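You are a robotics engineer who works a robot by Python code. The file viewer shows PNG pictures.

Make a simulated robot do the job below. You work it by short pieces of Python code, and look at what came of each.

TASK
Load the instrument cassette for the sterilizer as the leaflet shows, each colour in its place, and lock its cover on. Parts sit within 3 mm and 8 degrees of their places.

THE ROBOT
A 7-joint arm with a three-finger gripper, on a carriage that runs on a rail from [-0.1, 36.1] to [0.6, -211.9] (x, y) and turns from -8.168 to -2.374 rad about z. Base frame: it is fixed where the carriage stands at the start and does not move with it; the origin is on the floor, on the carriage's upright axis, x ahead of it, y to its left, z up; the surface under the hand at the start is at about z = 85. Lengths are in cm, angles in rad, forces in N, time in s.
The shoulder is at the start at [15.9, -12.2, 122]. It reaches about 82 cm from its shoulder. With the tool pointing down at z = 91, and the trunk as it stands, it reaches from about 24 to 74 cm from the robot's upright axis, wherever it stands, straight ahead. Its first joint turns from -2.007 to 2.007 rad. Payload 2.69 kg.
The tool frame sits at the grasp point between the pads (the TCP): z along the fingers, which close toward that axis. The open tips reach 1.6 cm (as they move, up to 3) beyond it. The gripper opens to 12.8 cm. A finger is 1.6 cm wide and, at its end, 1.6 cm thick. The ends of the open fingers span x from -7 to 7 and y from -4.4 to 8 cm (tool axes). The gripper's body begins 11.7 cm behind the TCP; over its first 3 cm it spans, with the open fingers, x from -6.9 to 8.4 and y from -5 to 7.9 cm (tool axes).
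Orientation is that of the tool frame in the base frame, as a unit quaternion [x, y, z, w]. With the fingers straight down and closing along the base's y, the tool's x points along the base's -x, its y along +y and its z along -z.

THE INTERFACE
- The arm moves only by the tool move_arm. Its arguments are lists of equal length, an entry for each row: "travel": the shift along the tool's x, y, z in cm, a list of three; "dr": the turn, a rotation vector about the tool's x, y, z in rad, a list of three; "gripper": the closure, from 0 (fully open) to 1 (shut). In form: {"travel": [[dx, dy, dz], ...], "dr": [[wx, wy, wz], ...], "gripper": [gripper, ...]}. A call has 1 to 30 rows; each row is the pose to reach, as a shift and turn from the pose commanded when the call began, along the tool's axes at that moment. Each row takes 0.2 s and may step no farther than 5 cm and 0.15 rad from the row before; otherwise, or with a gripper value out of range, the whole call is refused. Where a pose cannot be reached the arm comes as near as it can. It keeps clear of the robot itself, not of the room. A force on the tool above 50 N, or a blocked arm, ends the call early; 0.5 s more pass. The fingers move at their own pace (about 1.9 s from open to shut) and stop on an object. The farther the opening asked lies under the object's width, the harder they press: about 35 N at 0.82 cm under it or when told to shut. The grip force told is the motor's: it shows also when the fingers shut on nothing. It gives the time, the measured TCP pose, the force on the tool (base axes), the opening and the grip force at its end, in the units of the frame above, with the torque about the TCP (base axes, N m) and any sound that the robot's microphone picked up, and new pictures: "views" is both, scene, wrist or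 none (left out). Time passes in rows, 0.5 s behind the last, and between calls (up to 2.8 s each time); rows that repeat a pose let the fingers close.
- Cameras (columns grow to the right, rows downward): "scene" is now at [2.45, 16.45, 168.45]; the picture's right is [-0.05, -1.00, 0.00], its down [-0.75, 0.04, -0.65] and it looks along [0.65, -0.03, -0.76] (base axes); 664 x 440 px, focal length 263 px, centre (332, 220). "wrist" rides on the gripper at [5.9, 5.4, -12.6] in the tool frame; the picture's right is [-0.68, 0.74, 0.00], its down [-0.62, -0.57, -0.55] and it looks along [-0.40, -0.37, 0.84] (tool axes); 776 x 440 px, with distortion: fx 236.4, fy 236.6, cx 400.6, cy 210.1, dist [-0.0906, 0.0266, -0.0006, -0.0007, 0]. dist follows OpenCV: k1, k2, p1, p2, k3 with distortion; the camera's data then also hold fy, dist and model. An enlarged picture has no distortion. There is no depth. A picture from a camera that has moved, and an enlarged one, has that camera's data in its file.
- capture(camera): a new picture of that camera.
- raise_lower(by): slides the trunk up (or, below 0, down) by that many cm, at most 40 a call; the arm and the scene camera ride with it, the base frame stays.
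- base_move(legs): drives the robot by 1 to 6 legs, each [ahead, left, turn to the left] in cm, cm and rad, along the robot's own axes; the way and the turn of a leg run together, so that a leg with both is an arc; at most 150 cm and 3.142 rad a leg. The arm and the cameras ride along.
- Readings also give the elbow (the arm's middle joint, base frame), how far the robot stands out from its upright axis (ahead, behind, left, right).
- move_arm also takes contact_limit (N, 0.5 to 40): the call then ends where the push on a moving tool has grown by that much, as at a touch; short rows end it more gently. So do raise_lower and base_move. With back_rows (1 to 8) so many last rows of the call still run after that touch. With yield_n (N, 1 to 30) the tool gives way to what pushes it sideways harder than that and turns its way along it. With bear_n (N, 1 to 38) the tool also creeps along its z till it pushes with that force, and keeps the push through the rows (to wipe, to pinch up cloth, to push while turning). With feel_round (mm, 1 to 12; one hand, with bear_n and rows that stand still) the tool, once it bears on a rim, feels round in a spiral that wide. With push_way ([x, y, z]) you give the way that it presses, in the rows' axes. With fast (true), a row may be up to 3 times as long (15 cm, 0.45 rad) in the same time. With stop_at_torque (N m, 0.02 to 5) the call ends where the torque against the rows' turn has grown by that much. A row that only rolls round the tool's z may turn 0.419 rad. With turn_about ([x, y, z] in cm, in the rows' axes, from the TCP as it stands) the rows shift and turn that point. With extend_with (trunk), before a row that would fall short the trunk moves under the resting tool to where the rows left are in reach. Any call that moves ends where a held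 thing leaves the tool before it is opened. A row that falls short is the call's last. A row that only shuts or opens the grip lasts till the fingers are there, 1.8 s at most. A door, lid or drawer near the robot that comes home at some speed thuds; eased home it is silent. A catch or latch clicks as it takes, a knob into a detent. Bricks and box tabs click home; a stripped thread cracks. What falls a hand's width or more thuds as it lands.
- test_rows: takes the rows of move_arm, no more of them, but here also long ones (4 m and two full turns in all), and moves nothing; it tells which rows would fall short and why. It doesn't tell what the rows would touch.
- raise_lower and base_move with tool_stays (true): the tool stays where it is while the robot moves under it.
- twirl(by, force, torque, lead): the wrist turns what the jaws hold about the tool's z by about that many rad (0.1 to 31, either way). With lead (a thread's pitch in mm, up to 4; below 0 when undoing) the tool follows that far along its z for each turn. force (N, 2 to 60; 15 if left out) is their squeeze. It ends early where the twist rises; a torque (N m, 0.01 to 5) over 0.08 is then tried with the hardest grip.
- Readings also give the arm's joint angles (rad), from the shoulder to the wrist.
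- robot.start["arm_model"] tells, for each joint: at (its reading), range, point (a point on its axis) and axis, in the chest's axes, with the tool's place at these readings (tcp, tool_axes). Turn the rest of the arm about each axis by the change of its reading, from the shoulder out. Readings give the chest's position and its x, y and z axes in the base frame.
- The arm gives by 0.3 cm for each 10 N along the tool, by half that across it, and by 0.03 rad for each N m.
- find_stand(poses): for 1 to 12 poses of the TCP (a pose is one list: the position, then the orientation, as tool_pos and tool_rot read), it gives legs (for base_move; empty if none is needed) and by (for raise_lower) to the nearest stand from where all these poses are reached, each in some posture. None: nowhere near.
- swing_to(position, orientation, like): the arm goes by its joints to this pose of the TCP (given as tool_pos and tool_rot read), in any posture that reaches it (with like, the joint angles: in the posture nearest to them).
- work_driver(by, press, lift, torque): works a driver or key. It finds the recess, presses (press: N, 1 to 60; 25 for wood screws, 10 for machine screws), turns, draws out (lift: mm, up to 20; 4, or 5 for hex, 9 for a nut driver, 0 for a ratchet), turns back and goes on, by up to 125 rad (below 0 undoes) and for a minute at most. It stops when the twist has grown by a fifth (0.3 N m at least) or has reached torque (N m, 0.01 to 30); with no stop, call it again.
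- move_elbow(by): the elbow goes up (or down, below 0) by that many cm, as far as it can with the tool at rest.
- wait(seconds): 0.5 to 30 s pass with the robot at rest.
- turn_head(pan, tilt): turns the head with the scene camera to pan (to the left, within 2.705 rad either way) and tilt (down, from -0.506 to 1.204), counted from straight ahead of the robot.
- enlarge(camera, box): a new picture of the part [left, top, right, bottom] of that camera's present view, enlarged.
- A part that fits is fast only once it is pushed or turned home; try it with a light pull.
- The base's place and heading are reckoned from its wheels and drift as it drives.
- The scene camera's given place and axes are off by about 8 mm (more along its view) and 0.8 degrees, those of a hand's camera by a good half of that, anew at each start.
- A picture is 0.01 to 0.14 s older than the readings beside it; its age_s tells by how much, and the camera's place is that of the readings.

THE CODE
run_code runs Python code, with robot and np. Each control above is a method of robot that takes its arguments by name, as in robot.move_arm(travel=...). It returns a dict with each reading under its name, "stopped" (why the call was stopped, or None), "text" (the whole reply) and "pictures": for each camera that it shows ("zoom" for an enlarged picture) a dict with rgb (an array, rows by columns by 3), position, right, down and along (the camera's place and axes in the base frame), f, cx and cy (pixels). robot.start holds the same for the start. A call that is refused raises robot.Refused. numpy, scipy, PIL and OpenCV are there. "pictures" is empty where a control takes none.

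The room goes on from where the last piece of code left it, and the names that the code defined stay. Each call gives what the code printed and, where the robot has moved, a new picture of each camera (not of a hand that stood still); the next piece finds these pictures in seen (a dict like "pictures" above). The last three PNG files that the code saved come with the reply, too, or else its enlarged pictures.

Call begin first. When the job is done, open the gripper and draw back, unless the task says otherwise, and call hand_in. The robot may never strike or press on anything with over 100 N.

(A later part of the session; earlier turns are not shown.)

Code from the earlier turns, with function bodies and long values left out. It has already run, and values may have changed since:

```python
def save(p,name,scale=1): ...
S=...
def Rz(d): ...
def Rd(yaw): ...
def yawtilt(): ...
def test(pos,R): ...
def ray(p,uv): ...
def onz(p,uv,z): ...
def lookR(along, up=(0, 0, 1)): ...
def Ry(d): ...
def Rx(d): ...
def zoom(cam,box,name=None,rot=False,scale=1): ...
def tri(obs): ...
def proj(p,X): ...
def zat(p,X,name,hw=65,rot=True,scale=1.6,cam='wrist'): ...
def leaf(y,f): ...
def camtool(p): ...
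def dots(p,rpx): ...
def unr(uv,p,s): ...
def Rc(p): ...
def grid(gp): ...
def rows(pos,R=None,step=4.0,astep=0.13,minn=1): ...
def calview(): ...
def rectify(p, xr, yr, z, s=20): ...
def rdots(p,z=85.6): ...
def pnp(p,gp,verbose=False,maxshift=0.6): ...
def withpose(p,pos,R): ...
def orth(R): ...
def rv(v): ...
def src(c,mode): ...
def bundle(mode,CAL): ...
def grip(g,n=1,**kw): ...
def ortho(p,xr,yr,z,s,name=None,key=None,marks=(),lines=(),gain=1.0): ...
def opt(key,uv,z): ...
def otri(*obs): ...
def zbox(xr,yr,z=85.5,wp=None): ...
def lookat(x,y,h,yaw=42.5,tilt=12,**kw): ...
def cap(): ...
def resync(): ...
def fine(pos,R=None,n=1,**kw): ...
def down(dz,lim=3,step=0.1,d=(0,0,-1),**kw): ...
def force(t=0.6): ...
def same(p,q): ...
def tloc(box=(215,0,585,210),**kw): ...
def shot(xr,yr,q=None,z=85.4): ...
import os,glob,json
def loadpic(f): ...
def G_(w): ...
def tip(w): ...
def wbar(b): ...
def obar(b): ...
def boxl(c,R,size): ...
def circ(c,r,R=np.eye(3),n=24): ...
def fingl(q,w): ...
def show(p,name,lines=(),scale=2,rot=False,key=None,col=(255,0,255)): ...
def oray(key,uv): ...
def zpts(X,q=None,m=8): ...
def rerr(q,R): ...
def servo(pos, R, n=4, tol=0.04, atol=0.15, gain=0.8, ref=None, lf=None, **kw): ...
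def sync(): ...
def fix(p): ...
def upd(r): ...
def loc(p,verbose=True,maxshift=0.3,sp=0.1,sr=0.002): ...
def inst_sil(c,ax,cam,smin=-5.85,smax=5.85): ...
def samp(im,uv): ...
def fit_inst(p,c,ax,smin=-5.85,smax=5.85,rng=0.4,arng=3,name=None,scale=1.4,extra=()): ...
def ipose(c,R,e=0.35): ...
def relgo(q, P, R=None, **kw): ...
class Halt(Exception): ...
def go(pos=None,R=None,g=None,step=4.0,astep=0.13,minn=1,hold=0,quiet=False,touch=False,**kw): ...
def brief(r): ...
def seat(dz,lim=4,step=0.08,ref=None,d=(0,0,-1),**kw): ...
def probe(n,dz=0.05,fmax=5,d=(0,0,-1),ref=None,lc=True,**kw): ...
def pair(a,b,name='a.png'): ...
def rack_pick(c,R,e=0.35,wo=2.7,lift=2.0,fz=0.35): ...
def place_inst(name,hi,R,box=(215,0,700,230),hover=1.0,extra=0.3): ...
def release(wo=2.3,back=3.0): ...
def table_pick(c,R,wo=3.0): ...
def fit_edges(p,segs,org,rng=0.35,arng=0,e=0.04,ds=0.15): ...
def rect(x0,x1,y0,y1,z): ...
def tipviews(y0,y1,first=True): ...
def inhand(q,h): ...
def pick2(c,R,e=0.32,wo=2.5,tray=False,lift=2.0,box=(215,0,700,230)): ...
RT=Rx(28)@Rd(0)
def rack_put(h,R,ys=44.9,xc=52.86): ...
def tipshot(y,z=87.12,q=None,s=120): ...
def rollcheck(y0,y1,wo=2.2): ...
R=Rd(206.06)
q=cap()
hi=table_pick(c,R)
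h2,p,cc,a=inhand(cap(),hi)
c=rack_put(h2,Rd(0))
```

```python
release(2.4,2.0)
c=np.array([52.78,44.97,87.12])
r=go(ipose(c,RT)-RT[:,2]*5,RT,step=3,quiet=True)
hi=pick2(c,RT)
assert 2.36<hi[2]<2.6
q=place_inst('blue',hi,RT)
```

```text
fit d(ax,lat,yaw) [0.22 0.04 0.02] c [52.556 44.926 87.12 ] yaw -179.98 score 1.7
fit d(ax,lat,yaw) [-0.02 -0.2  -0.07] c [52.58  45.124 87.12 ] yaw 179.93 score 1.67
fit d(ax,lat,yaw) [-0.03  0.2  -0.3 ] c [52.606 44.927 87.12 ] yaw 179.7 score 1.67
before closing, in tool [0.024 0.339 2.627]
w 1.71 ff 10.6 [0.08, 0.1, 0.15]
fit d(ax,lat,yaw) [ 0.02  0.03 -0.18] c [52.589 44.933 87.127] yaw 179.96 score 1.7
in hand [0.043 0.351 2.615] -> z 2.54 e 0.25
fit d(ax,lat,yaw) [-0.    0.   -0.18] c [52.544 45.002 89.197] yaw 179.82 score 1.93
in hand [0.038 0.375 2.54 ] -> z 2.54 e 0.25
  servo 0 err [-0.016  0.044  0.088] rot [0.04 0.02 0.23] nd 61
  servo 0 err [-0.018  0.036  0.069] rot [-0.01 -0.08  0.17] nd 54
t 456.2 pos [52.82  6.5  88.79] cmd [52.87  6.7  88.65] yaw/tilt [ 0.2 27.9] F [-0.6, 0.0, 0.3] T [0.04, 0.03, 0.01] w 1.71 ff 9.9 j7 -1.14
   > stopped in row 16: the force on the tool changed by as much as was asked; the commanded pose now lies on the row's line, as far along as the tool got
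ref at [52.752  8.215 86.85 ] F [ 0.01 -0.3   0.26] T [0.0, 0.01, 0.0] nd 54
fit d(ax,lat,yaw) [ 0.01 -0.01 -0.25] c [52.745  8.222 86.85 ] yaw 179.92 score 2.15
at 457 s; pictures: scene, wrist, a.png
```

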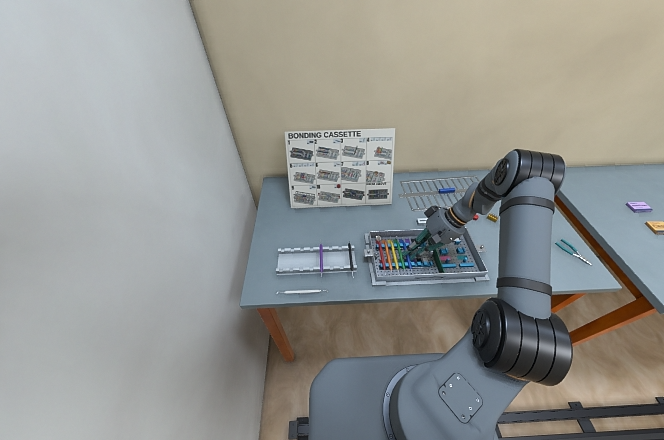

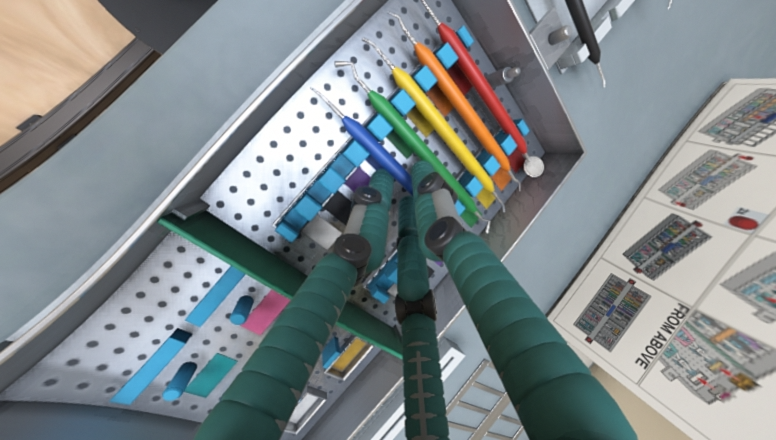

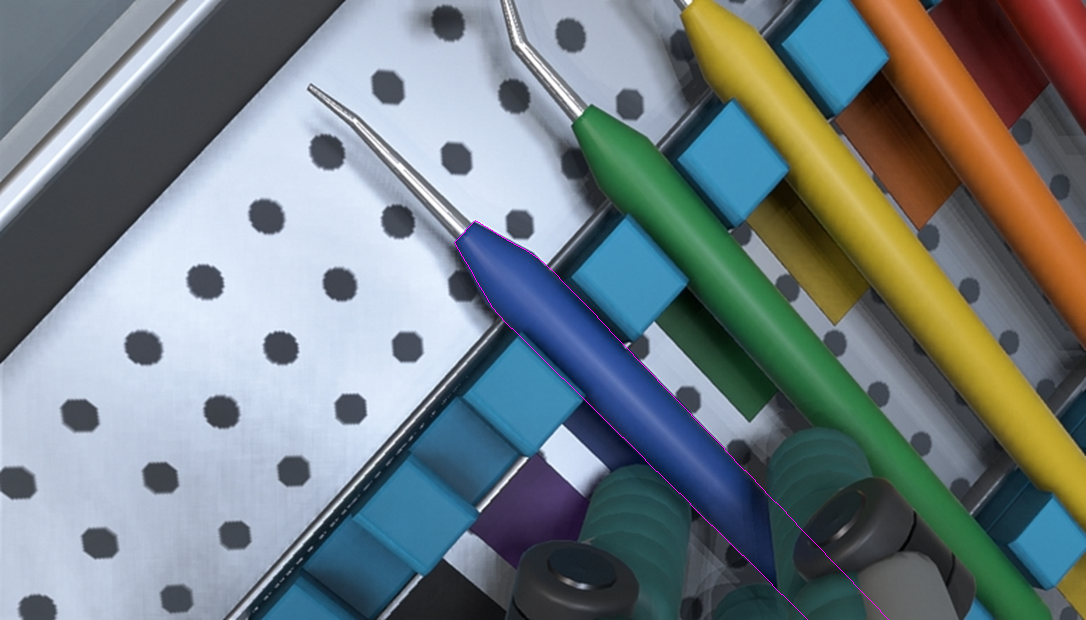

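```python
release(2.2)
c=np.array([52.86,38.12,87.12])
r=go(ipose(c,RT)+[0,0,8],RT,step=3,quiet=True)
r=go(ipose(c,RT)-RT[:,2]*4,RT,step=2,quiet=True)
hi=pick2(c,RT)
assert 2.36<hi[2]<2.6
q=place_inst('purple',hi,RT)
```

```text
fit d(ax,lat,yaw) [-0.06  0.01 -0.01] c [52.923 38.114 87.12 ] yaw 179.99 score 1.46
fit d(ax,lat,yaw) [ 0.07 -0.02  0.04] c [52.852 38.138 87.12 ] yaw -179.96 score 1.46
fit d(ax,lat,yaw) [-0.06 -0.09 -0.06] c [52.912 38.233 87.12 ] yaw 179.94 score 1.48
before closing, in tool [-0.019  0.46   2.431]
fit d(ax,lat,yaw) [ 0.09  0.16 -0.16] c [52.819 38.077 87.12 ] yaw 179.84 score 1.48
before closing, in tool [-0.019  0.409  2.464]
w 1.71 ff 9.2 [0.04, 0.06, 0.23]
fit d(ax,lat,yaw) [-0.03  0.02 -0.09] c [52.935 38.218 87.098] yaw 180.0 score 1.47
in hand [-0.054  0.354  2.453] -> z 2.39 e 0.4
fit d(ax,lat,yaw) [-0.   -0.01 -0.02] c [52.902 38.023 89.132] yaw -179.9 score 1.65
in hand [-0.058  0.38   2.39 ] -> z 2.41 e 0.38
  servo 0 err [-0.108 -0.063  0.074] rot [ 0.05 -0.17  0.17] nd 65
  servo 1 err [ 0.014  0.064 -0.052] rot [ 0.02 -0.16  0.16] nd 60
  servo 0 err [ 0.006  0.097 -0.145] rot [ 0.07 -0.07  0.17] nd 47
  servo 1 err [0.017 0.079 0.011] rot [ 0.01 -0.16  0.16] nd 50
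  servo 2 err [-0.02  -0.023  0.01 ] rot [ 0.07  0.29 -0.33] nd 48
  servo 3 err [ 0.004 -0.011 -0.017] rot [ 0.01 -0.06  0.07] nd 50
t 484.8 pos [52.81  4.48 88.79] cmd [52.85  4.49 88.57] yaw/tilt [ 0.3 28. ] F [0.1, -0.4, 0.8] T [0.07, -0.04, 0.0] w 1.71 ff 8.7 j7 -1.168
   > stopped in row 17: the force on the tool changed by as much as was asked; the commanded pose now lies on the row's line, as far along as the tool got
ref at [52.86   6.025 86.842] F [-0.03 -0.02  0.76] T [0.01, 0.01, 0.01] nd 48
fit d(ax,lat,yaw) [ 0.01 -0.01 -0.12] c [52.853  6.038 86.842] yaw -179.96 score 2.03
at 485 s; pictures: scene, wrist, a.png
```

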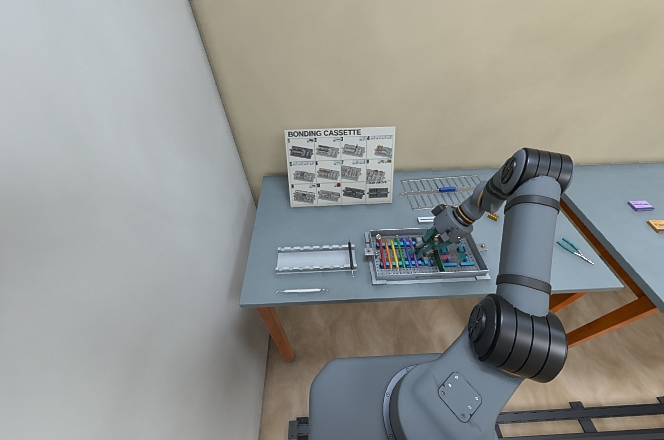

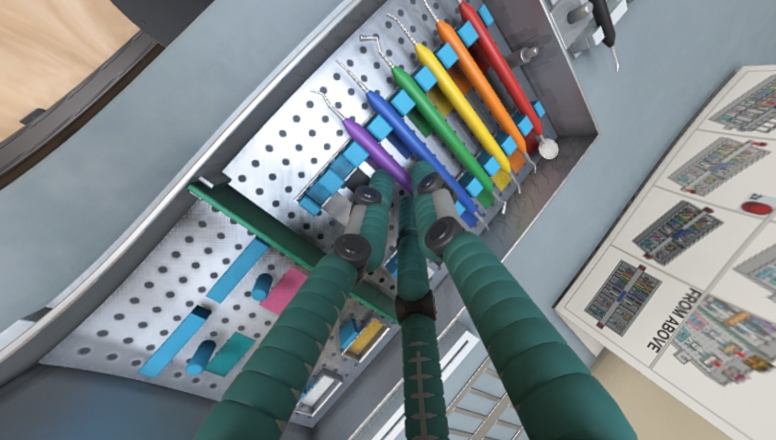

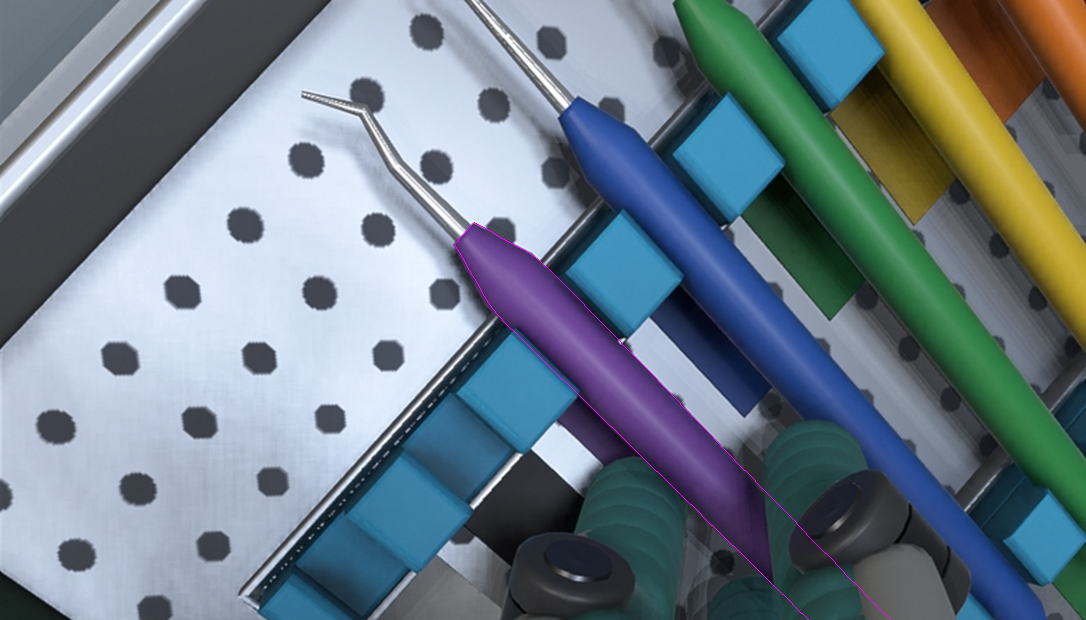

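```python
rollcheck(5,9.4);os.rename('a.png','b.png')
c=np.array([52.86,27.82,87.12]);R=Rd(0)
r=go(ipose(c,R)+[0,0,7],R,step=3,quiet=True)
hi=pick2(c,R,wo=2.6)
c=rack_put(hi,R)
```

```text
cam [ 44.088  -0.071 108.075] k at mid -0.3433864262009828
cam [ 44.183  15.042 107.118] k at mid 0.38789257524318993
fit d(ax,lat,yaw) [ 0.07 -0.08 -0.05] c [52.791 27.899 87.12 ] yaw 179.95 score 2.4
fit d(ax,lat,yaw) [-0.1  -0.04 -0.05] c [52.89  27.936 87.12 ] yaw 179.95 score 2.35
fit d(ax,lat,yaw) [-0.02 -0.02  0.14] c [52.907 27.958 87.12 ] yaw -179.86 score 2.33
before closing, in tool [-0.075  0.516  2.527]
fit d(ax,lat,yaw) [ 0.01 -0.01  0.12] c [52.899 27.967 87.12 ] yaw -179.88 score 2.34
before closing, in tool [-0.067  0.413  2.362]
w 1.72 ff 9.3 [0.1, 0.07, -0.03]
fit d(ax,lat,yaw) [-0.01 -0.02 -0.04] c [52.899 27.975 87.174] yaw 179.84 score 2.47
in hand [-0.081  0.39   2.362] -> z 2.41 e 0.38
fit d(ax,lat,yaw) [ 0.01 -0.    0.02] c [52.814 27.905 89.259] yaw 179.75 score 2.84
in hand [-0.076  0.379  2.41 ] -> z 2.42 e 0.37
edge fit [-0.1 -0.   0. ] score 1.51 n 126
err [ 0.138 -0.055  0.323] [-0.189  0.111 -0.119]
edge fit [ 0.06 -0.01  0.  ] score 1.47 n 126
err [-0.066  0.01  -0.077] [-0.186  0.006 -0.163]
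t 508.4 pos [52.66 44.51 89.44] cmd [52.67 44.57 89.08] yaw/tilt [-0.1  0.1] F [0.7, -1.2, 0.5] T [0.02, -0.07, -0.01] w 1.72 ff 9.2 j7 0.529
   > stopped in row 15: the force on the tool changed by as much as was asked; the commanded pose now lies on the row's line, as far along as the tool got
at [52.798 44.894 87.262] [-0.01  0.06  0.  ]
at 509 s; pictures: scene, wrist, b.png, a.png
```

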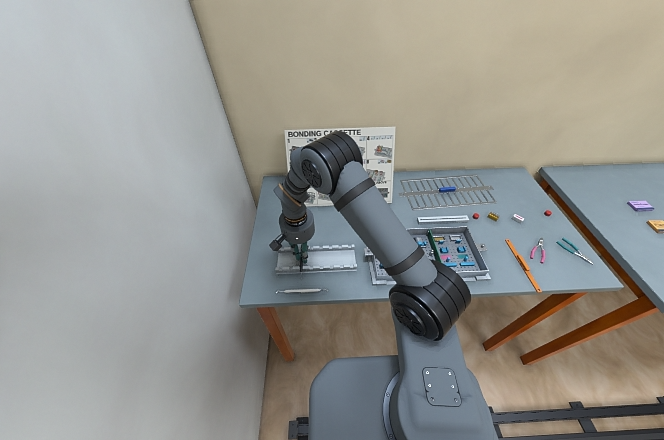

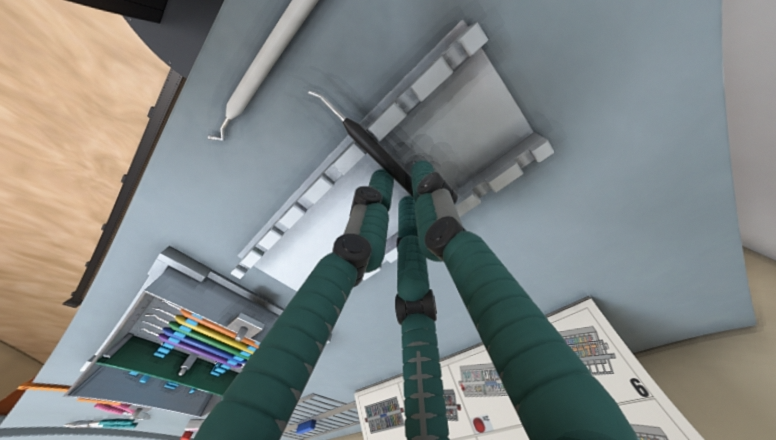

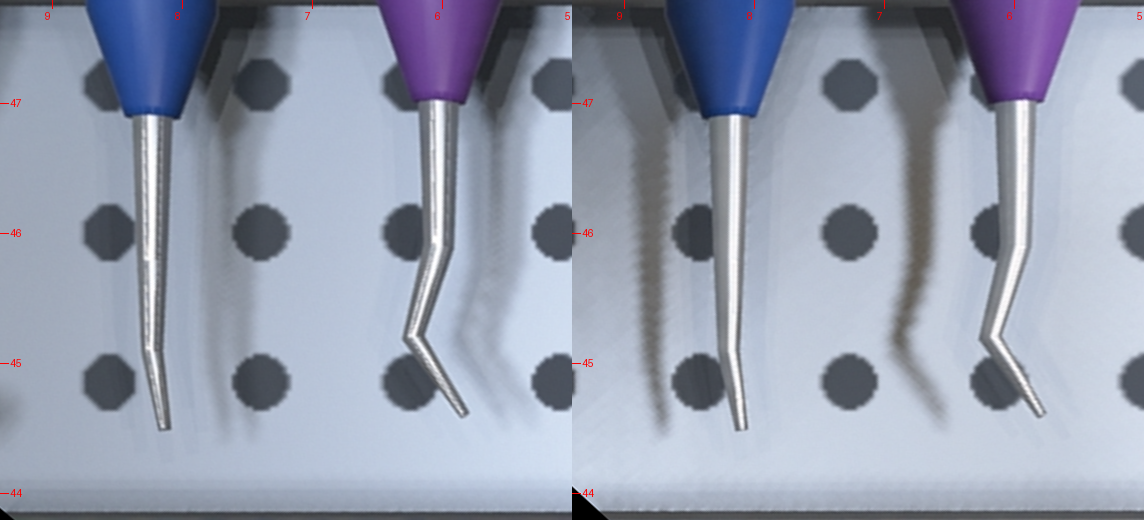

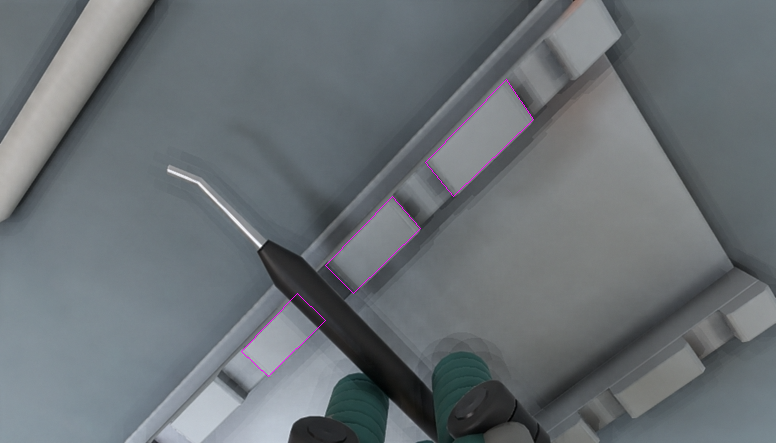

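```python
release(2.4,2.0)
c=np.array([52.78,44.95,87.12])
r=go(ipose(c,RT)-RT[:,2]*5,RT,step=3,quiet=True)
hi=pick2(c,RT)
assert 2.36<hi[2]<2.6
q=place_inst('black',hi,RT)
```

```text
fit d(ax,lat,yaw) [ 0.01  0.06 -0.33] c [52.772 44.886 87.12 ] yaw 179.67 score 2.2
fit d(ax,lat,yaw) [-0.09  0.05 -0.24] c [52.864 44.832 87.12 ] yaw 179.76 score 2.14
fit d(ax,lat,yaw) [ 0.12 -0.05 -0.08] c [52.739 44.886 87.12 ] yaw 179.92 score 2.23
before closing, in tool [0.063 0.49  2.516]
fit d(ax,lat,yaw) [ 0.06 -0.08 -0.27] c [52.683 44.97  87.12 ] yaw 179.73 score 2.25
before closing, in tool [0.119 0.328 2.716]
w 1.77 ff 9.3 [0.03, 0.13, 0.02]
fit d(ax,lat,yaw) [ 0.05  0.04 -0.07] c [52.642 44.983 87.141] yaw -179.95 score 2.31
in hand [0.168 0.344 2.7  ] -> z 2.6 e 0.19
w 1.72 ff 9.6 [0.43, 0.09, -0.02]
fit d(ax,lat,yaw) [-0.    0.03 -0.1 ] c [52.649 44.803 86.983] yaw -179.96 score 2.29
in hand [0.166 0.353 2.457] -> z 2.39 e 0.4
fit d(ax,lat,yaw) [-0.    0.   -0.14] c [52.706 44.877 89.181] yaw 179.92 score 2.51
in hand [0.163 0.371 2.386] -> z 2.37 e 0.41
  servo 0 err [-0.062 -0.1   -0.193] rot [ 0.24 -0.13  0.16] nd 61
  servo 0 err [-0.002 -0.016 -0.303] rot [0.2  0.   0.21] nd 49
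  servo 1 err [-0.1   -0.032 -0.127] rot [ 0.22 -0.02  0.12] nd 47
  servo 2 err [-0.004  0.023 -0.039] rot [-0.27 -0.05  0.13] nd 50
t 535.0 pos [53.09  2.33 88.62] cmd [53.07  2.42 88.85] yaw/tilt [-0.  27.8] F [-0.8, -0.6, 0.2] T [0.01, 0.01, -0.01] w 1.72 ff 9.6 j7 -1.131
   > stopped in row 16: the force on the tool changed by as much as was asked; the commanded pose now lies on the row's line, as far along as the tool got
ref at [52.927  3.902 86.855] F [ 0.17 -0.92  0.33] T [-0.02, 0.01, -0.02] nd 41
fit d(ax,lat,yaw) [ 0.14 -0.01  0.27] c [52.789  3.909 86.855] yaw -179.61 score 2.42
at 536 s; pictures: scene, wrist, a.png
```

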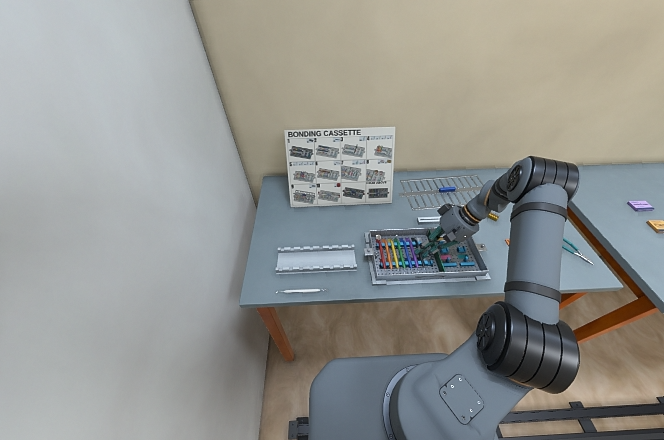

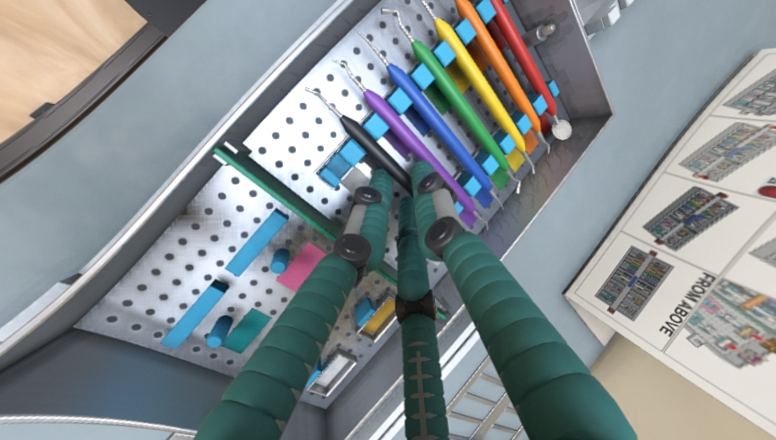

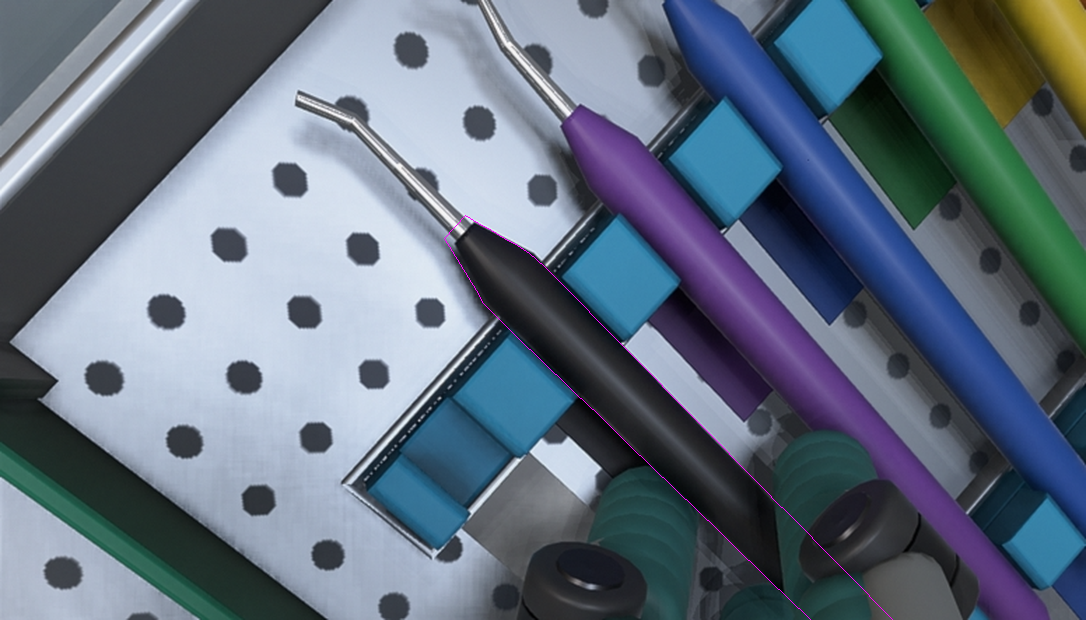

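```python
r=go(S['cp']+[0,-0.04,0],quiet=True)
rollcheck(2.6,7);os.rename('a.png','b.png')
c=np.array([41.3,44.5,85.52]);R=Rd(-90+0.25)
r=go([48,30,98],Rd(-30),g=G_(3),quiet=True)
r=go(ipose(c,R)+[0,0,7],R,step=3)
hi=table_pick(c,R)
h2,p,cc,a=inhand(cap(),hi)
```

```text
cam [ 44.132  -2.591 108.022] k at mid -0.3498994477846158
cam [ 44.197  12.531 107.062] k at mid 0.383458170257229
t 545.8 pos [41.01 44.42 95.1 ] cmd [40.89 44.5  94.96] yaw/tilt [-90.    0.1] F [-0.5, -0.3, -0.8] T [-0.03, 0.01, -0.02] w 3.02 ff 0.1 j7 2.386
fit d(ax,lat,yaw) [ 0.14 -0.1  -0.55] c [41.397 44.644 85.52 ] yaw 89.7 score 2.48
fit d(ax,lat,yaw) [-0.07  0.06 -0.55] c [41.338 44.575 85.52 ] yaw 89.7 score 2.35
t 550.4 pos [40.56 44.42 88.03] cmd [40.55 44.55 87.3 ] yaw/tilt [-89.7   0. ] F [-0.8, 0.6, 0.3] T [0.02, 0.02, 0.0] w 2.43 ff 0.1 j7 2.447
   > stopped in row 5: the force on the tool changed by as much as was asked; the commanded pose now lies on the row's line, as far along as the tool got
fit d(ax,lat,yaw) [-0.06  0.14 -0.47] c [41.197 44.511 85.494] yaw 89.78 score 2.35
before closing, in tool [-0.011  0.511  2.472] [-0.08 -0.11  0.24]
fit d(ax,lat,yaw) [-0.09 -0.17 -0.56] c [41.369 44.418 85.494] yaw 89.69 score 2.34
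before closing, in tool [-0.02   0.476  2.477]
t 553.3 pos [40.92 44.35 87.97] cmd [40.79 44.51 88.02] yaw/tilt [-89.7   0. ] F [-0.04, -0.02, 0.13] T [-0.01, 0.02, 0.0] w 1.75 ff 9.3 j7 2.442
fit d(ax,lat,yaw) [ 0.06  0.01 -0.16] c [41.147 44.744 87.588] yaw 89.99 score 1.99
held, in tool [0.037 0.397 2.477] [ 1.     0.003 -0.   ] w 1.75
fit d(ax,lat,yaw) [ 0.01  0.   -0.15] c [41.147 44.751 87.588] yaw 90.0 score 1.99
in hand [0.044 0.397 2.477] -> z 2.55 e 0.24
at 555 s; pictures: scene, wrist, b.png, a.png
```

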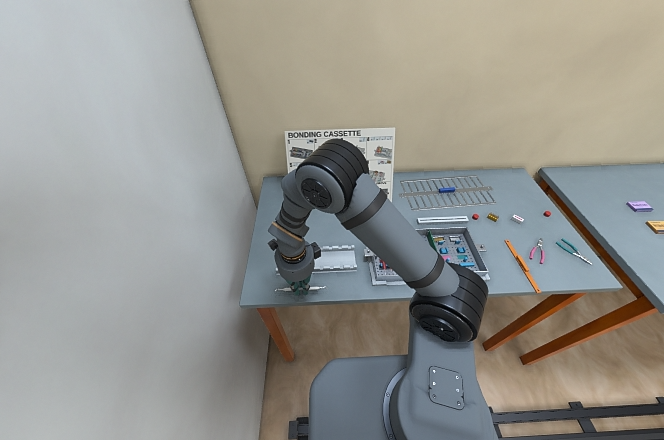

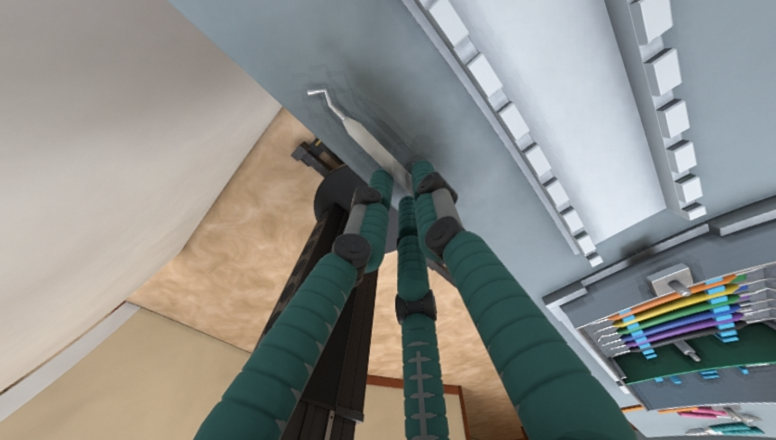

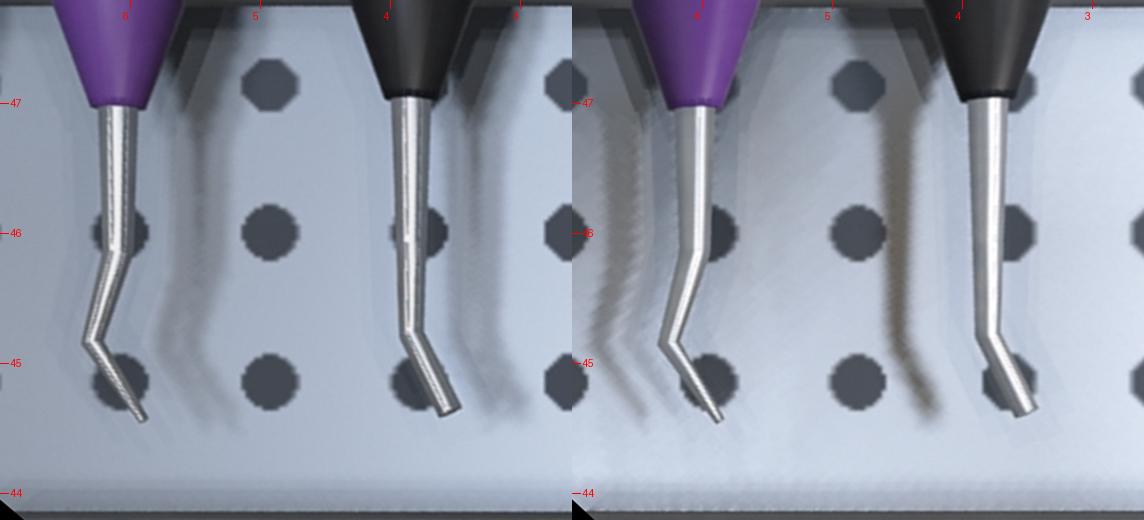

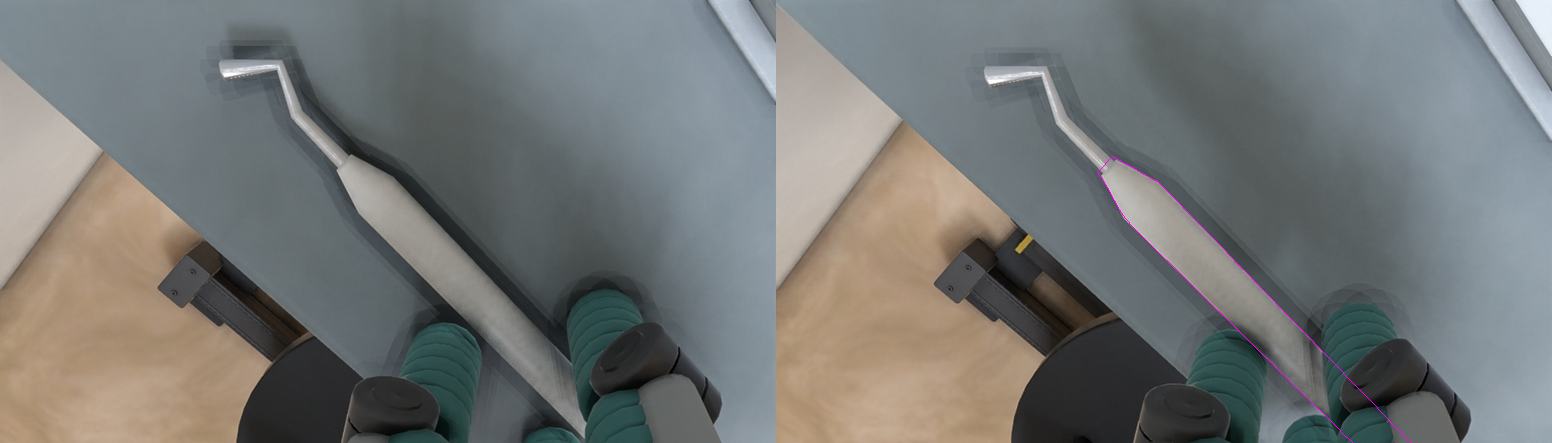

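```python
r=go(S['cp']+[0,0,6],quiet=True,step=2)
r=go([52,45,95],Rd(0),quiet=True)
r=go(S['cp']-[0,0,3],quiet=True)
c=rack_put(h2,Rd(0))
release(2.4,2.0)
R18=Rx(18)@Rd(0);c=np.array([52.8,44.95,87.12])
r=go(ipose(c,R18)-R18[:,2]*5,R18,step=3,quiet=True)
hi=pick2(c,R18,e=0.25)
```

```text
edge fit [-0.1  -0.03  0.  ] score 1.51 n 126
err [0.025 0.029 0.245] [-0.275  0.028  0.193]
at [52.967 44.909 87.219] [0.89 0.39 2.52]
fit d(ax,lat,yaw) [-0.08 -0.09 -0.13] c [52.881 45.035 87.12 ] yaw 179.87 score 2.12
fit d(ax,lat,yaw) [-0.    0.21 -0.01] c [52.882 44.826 87.12 ] yaw 179.99 score 2.07
fit d(ax,lat,yaw) [ 0.02 -0.04  0.07] c [52.867 44.866 87.12 ] yaw -179.93 score 2.05
before closing, in tool [-0.037  0.371  2.649]
w 1.76 ff 10.0 [-0.09, 0.15, 0.0]
fit d(ax,lat,yaw) [-0.    0.03 -0.08] c [52.869 44.836 87.121] yaw 179.99 score 2.06
in hand [-0.038  0.344  2.639] -> z 2.54 e 0.25
fit d(ax,lat,yaw) [-0.01 -0.01 -0.  ] c [52.774 44.954 89.311] yaw -179.9 score 1.77
in hand [-0.048  0.383  2.545] -> z 2.57 e 0.22
at 577 s; pictures: scene, wrist, a.png
```

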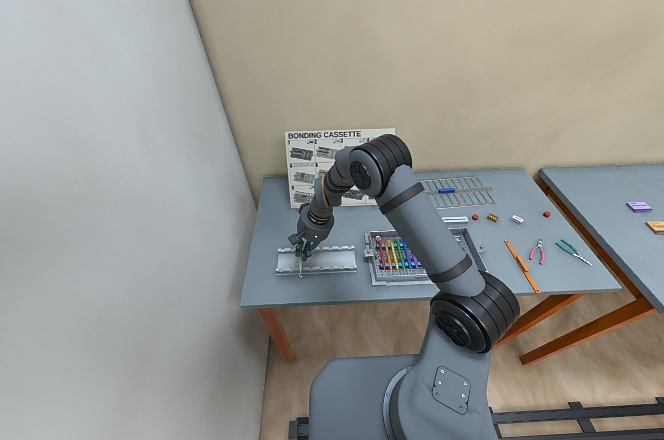

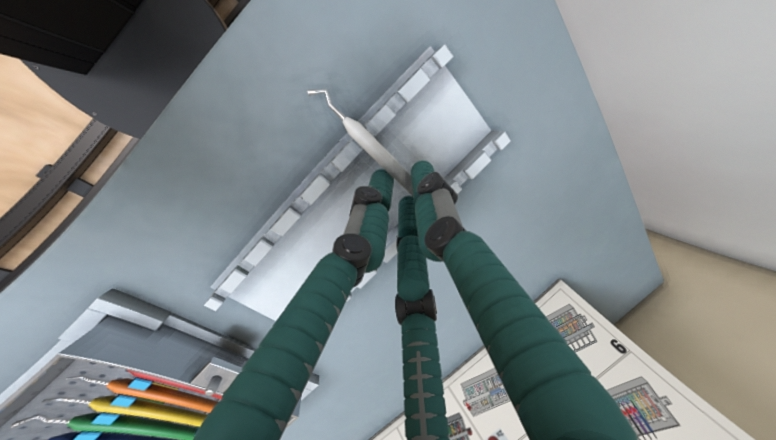

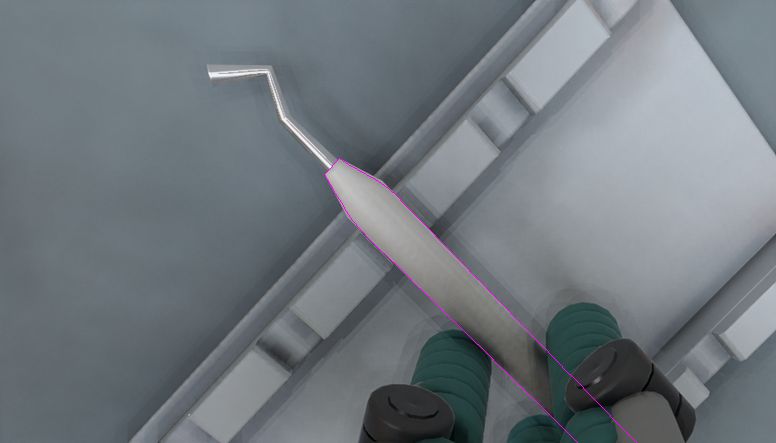

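```python
q=place_inst('white',hi,R18)
```

```text
servo 0 err [-0.007  0.02  -0.071] rot [-0.08 -0.02  0.16] nd 75
  servo 0 err [-0.073 -0.036  0.088] rot [-0.11 -0.05  0.08] nd 55
  servo 1 err [-0.036 -0.015 -0.031] rot [-0.11 -0.09  0.12] nd 58
t 588.8 pos [52.74  0.31 89.26] cmd [52.84  0.49 88.84] yaw/tilt [ 0.1 17.9] F [0.2, -0.2, 0.7] T [0.03, -0.04, -0.04] w 1.76 ff 10.0 j7 -0.937
   > stopped in row 15: the force on the tool changed by as much as was asked; the commanded pose now lies on the row's line, as far along as the tool got
ref at [52.781  1.627 86.967] F [ 0.33 -0.14  0.69] T [0.03, -0.02, -0.01] nd 52
fit d(ax,lat,yaw) [-0.01  0.04 -0.73] c [52.791  1.588 86.967] yaw 179.36 score 1.76
at 589 s; pictures: scene, wrist, a.png
```

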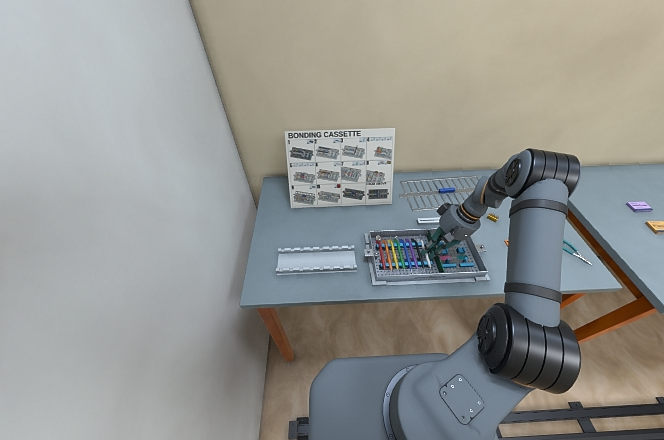

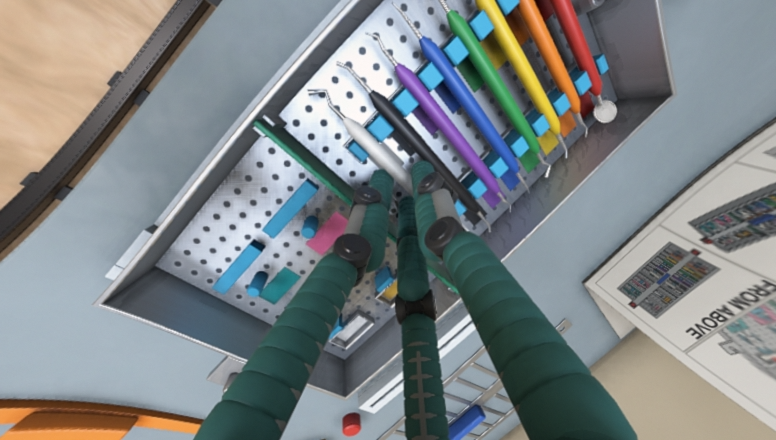

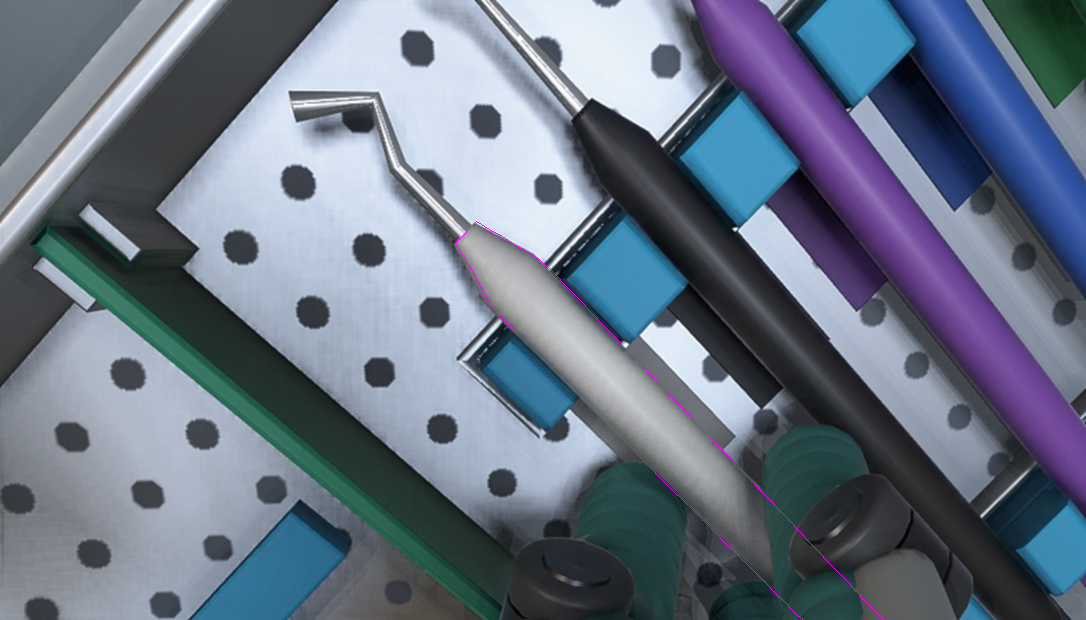

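```python
def ft(n=6):
    F=[];T=[]
    for i in range(n):
        r=upd(robot.wait(seconds=0.5));F.append(r['mean force']);T.append(r['ft_torque'])
    return np.mean(F,0),np.mean(T,0)
print(ft())
r=go(S['cp']-[0,0,0.1],quiet=True);print(ft())
q=tloc(verbose=False,box=(215,0,700,230));print(q['tp']+q['tR']@hi)
r=go(S['cp']+[0,0,0.1],quiet=True)
p=zpts([(52.8,1.6,87),(52.8,4,87),(50,1,87)],q,m=15);show(p,'a.png',scale=1)
```

```text
(array([-0.085, -0.085,  0.477]), array([ 0.033,  0.017, -0.015]))
(array([0.472, 0.145, 2.27 ]), array([ 0.082, -0.003, -0.023]))
[52.845  1.627 86.926]
at 597 s; pictures: scene, wrist, a.png
```

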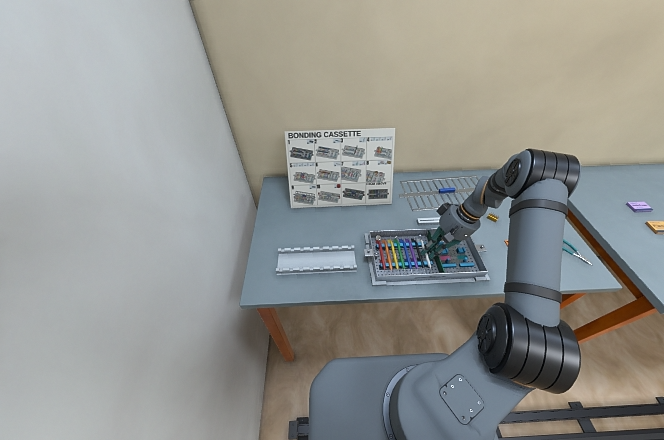

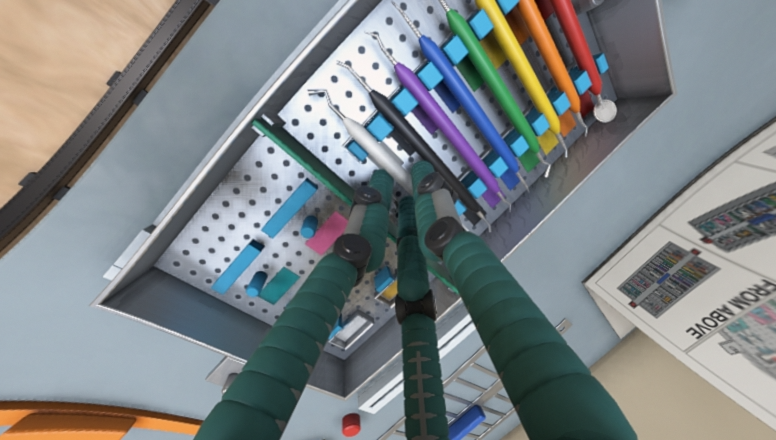

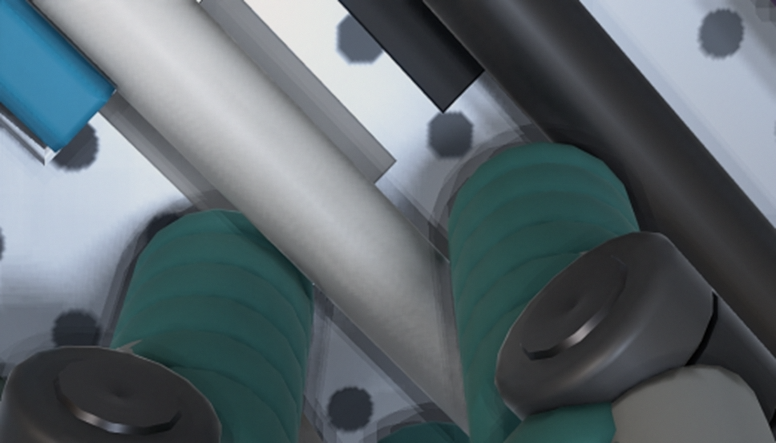

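```python
def turn_about(h,dR,**kw):
    Rn=dR@S['cR'];return go(S['cp']+(S['cR']-Rn)@np.array(h),Rn,**kw)
r=turn_about(hi,Rx(4),astep=0.012,contact_limit=2.5,touch=True);print(ft(3))
if not r.get('bad'):
    q=seat(0.35,2.5,step=0.04,ref=hi,box=(215,0,700,230));print(ft(4))
show(cap(),'a.png',scale=0.3)
```

```text
t 598.1 pos [52.79  0.25 89.11] cmd [52.79  0.3  89.19] yaw/tilt [ 0.1 22. ] F [0.6, -0.6, -1.1] T [-0.01, 0.01, 0.0] w 1.76 ff 9.8 j7 -1.035
(array([-0.033,  0.023, -0.097]), array([ 0.003, -0.01 , -0.01 ]))
t 601.5 pos [52.78  0.21 89.01] cmd [52.79  0.3  88.84] yaw/tilt [ 0.1 22. ] F [0.5, -0.3, 0.9] T [0.01, 0.0, 0.01] w 1.76 ff 10.0 j7 -1.038
   > stopped in row 7: the force on the tool changed by as much as was asked; the commanded pose now lies on the row's line, as far along as the tool got
ref at [52.765  1.66  86.805] F [ 0.   -0.05  0.3 ] T [-0.04, 0.02, -0.02] nd 46
(array([ 0.023, -0.188,  0.237]), array([-0.003,  0.003,  0.01 ]))
at 604 s; pictures: scene, wrist, a.png
```

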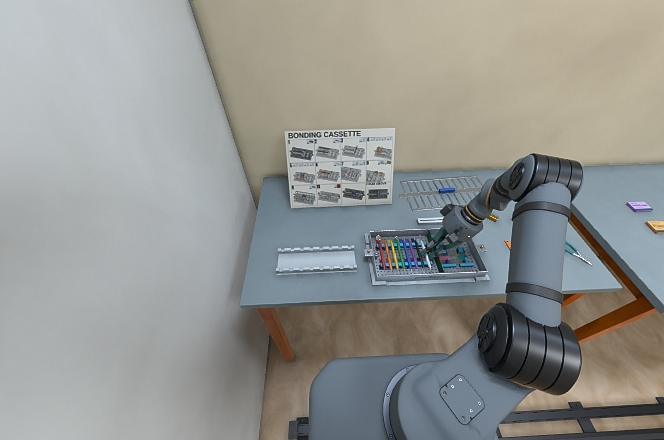

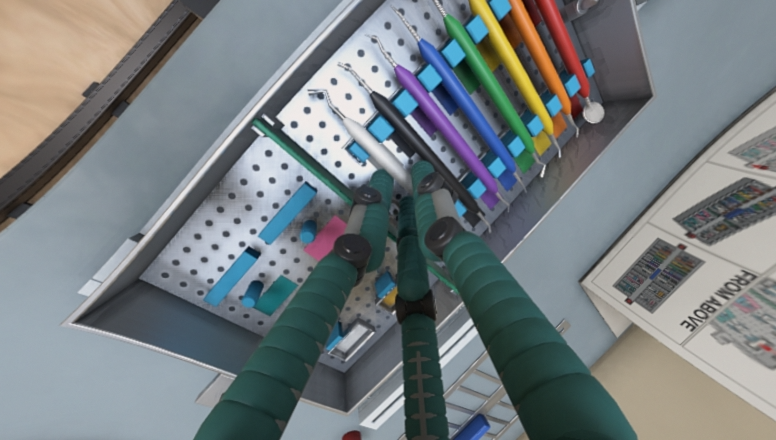

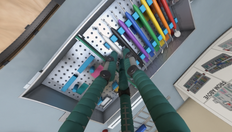

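```python
rollcheck(0.4,5,wo=2.12);os.rename('a.png','b.png')
r=go([56,9,100],Ry(8)@Rd(42.5),g=0,hold=2,quiet=True)
q=tloc();p=shot((43,63),(-3,21),q);ortho(p,(42.5,63),(-4,22),86.9,48,'a.png','a')
```

```text
cam [ 44.051  -4.435 107.988] k at mid -0.33834394166359677
cam [ 44.157  10.659 107.149] k at mid 0.39307210931212705
loc n 132 108 med 0.01 tp [ 55.88    8.885 100.114] dpos [-0.04   0.157 -0.157] drot [0.07 0.06 0.1 ]
at 612 s; pictures: scene, wrist, b.png, a.png
```

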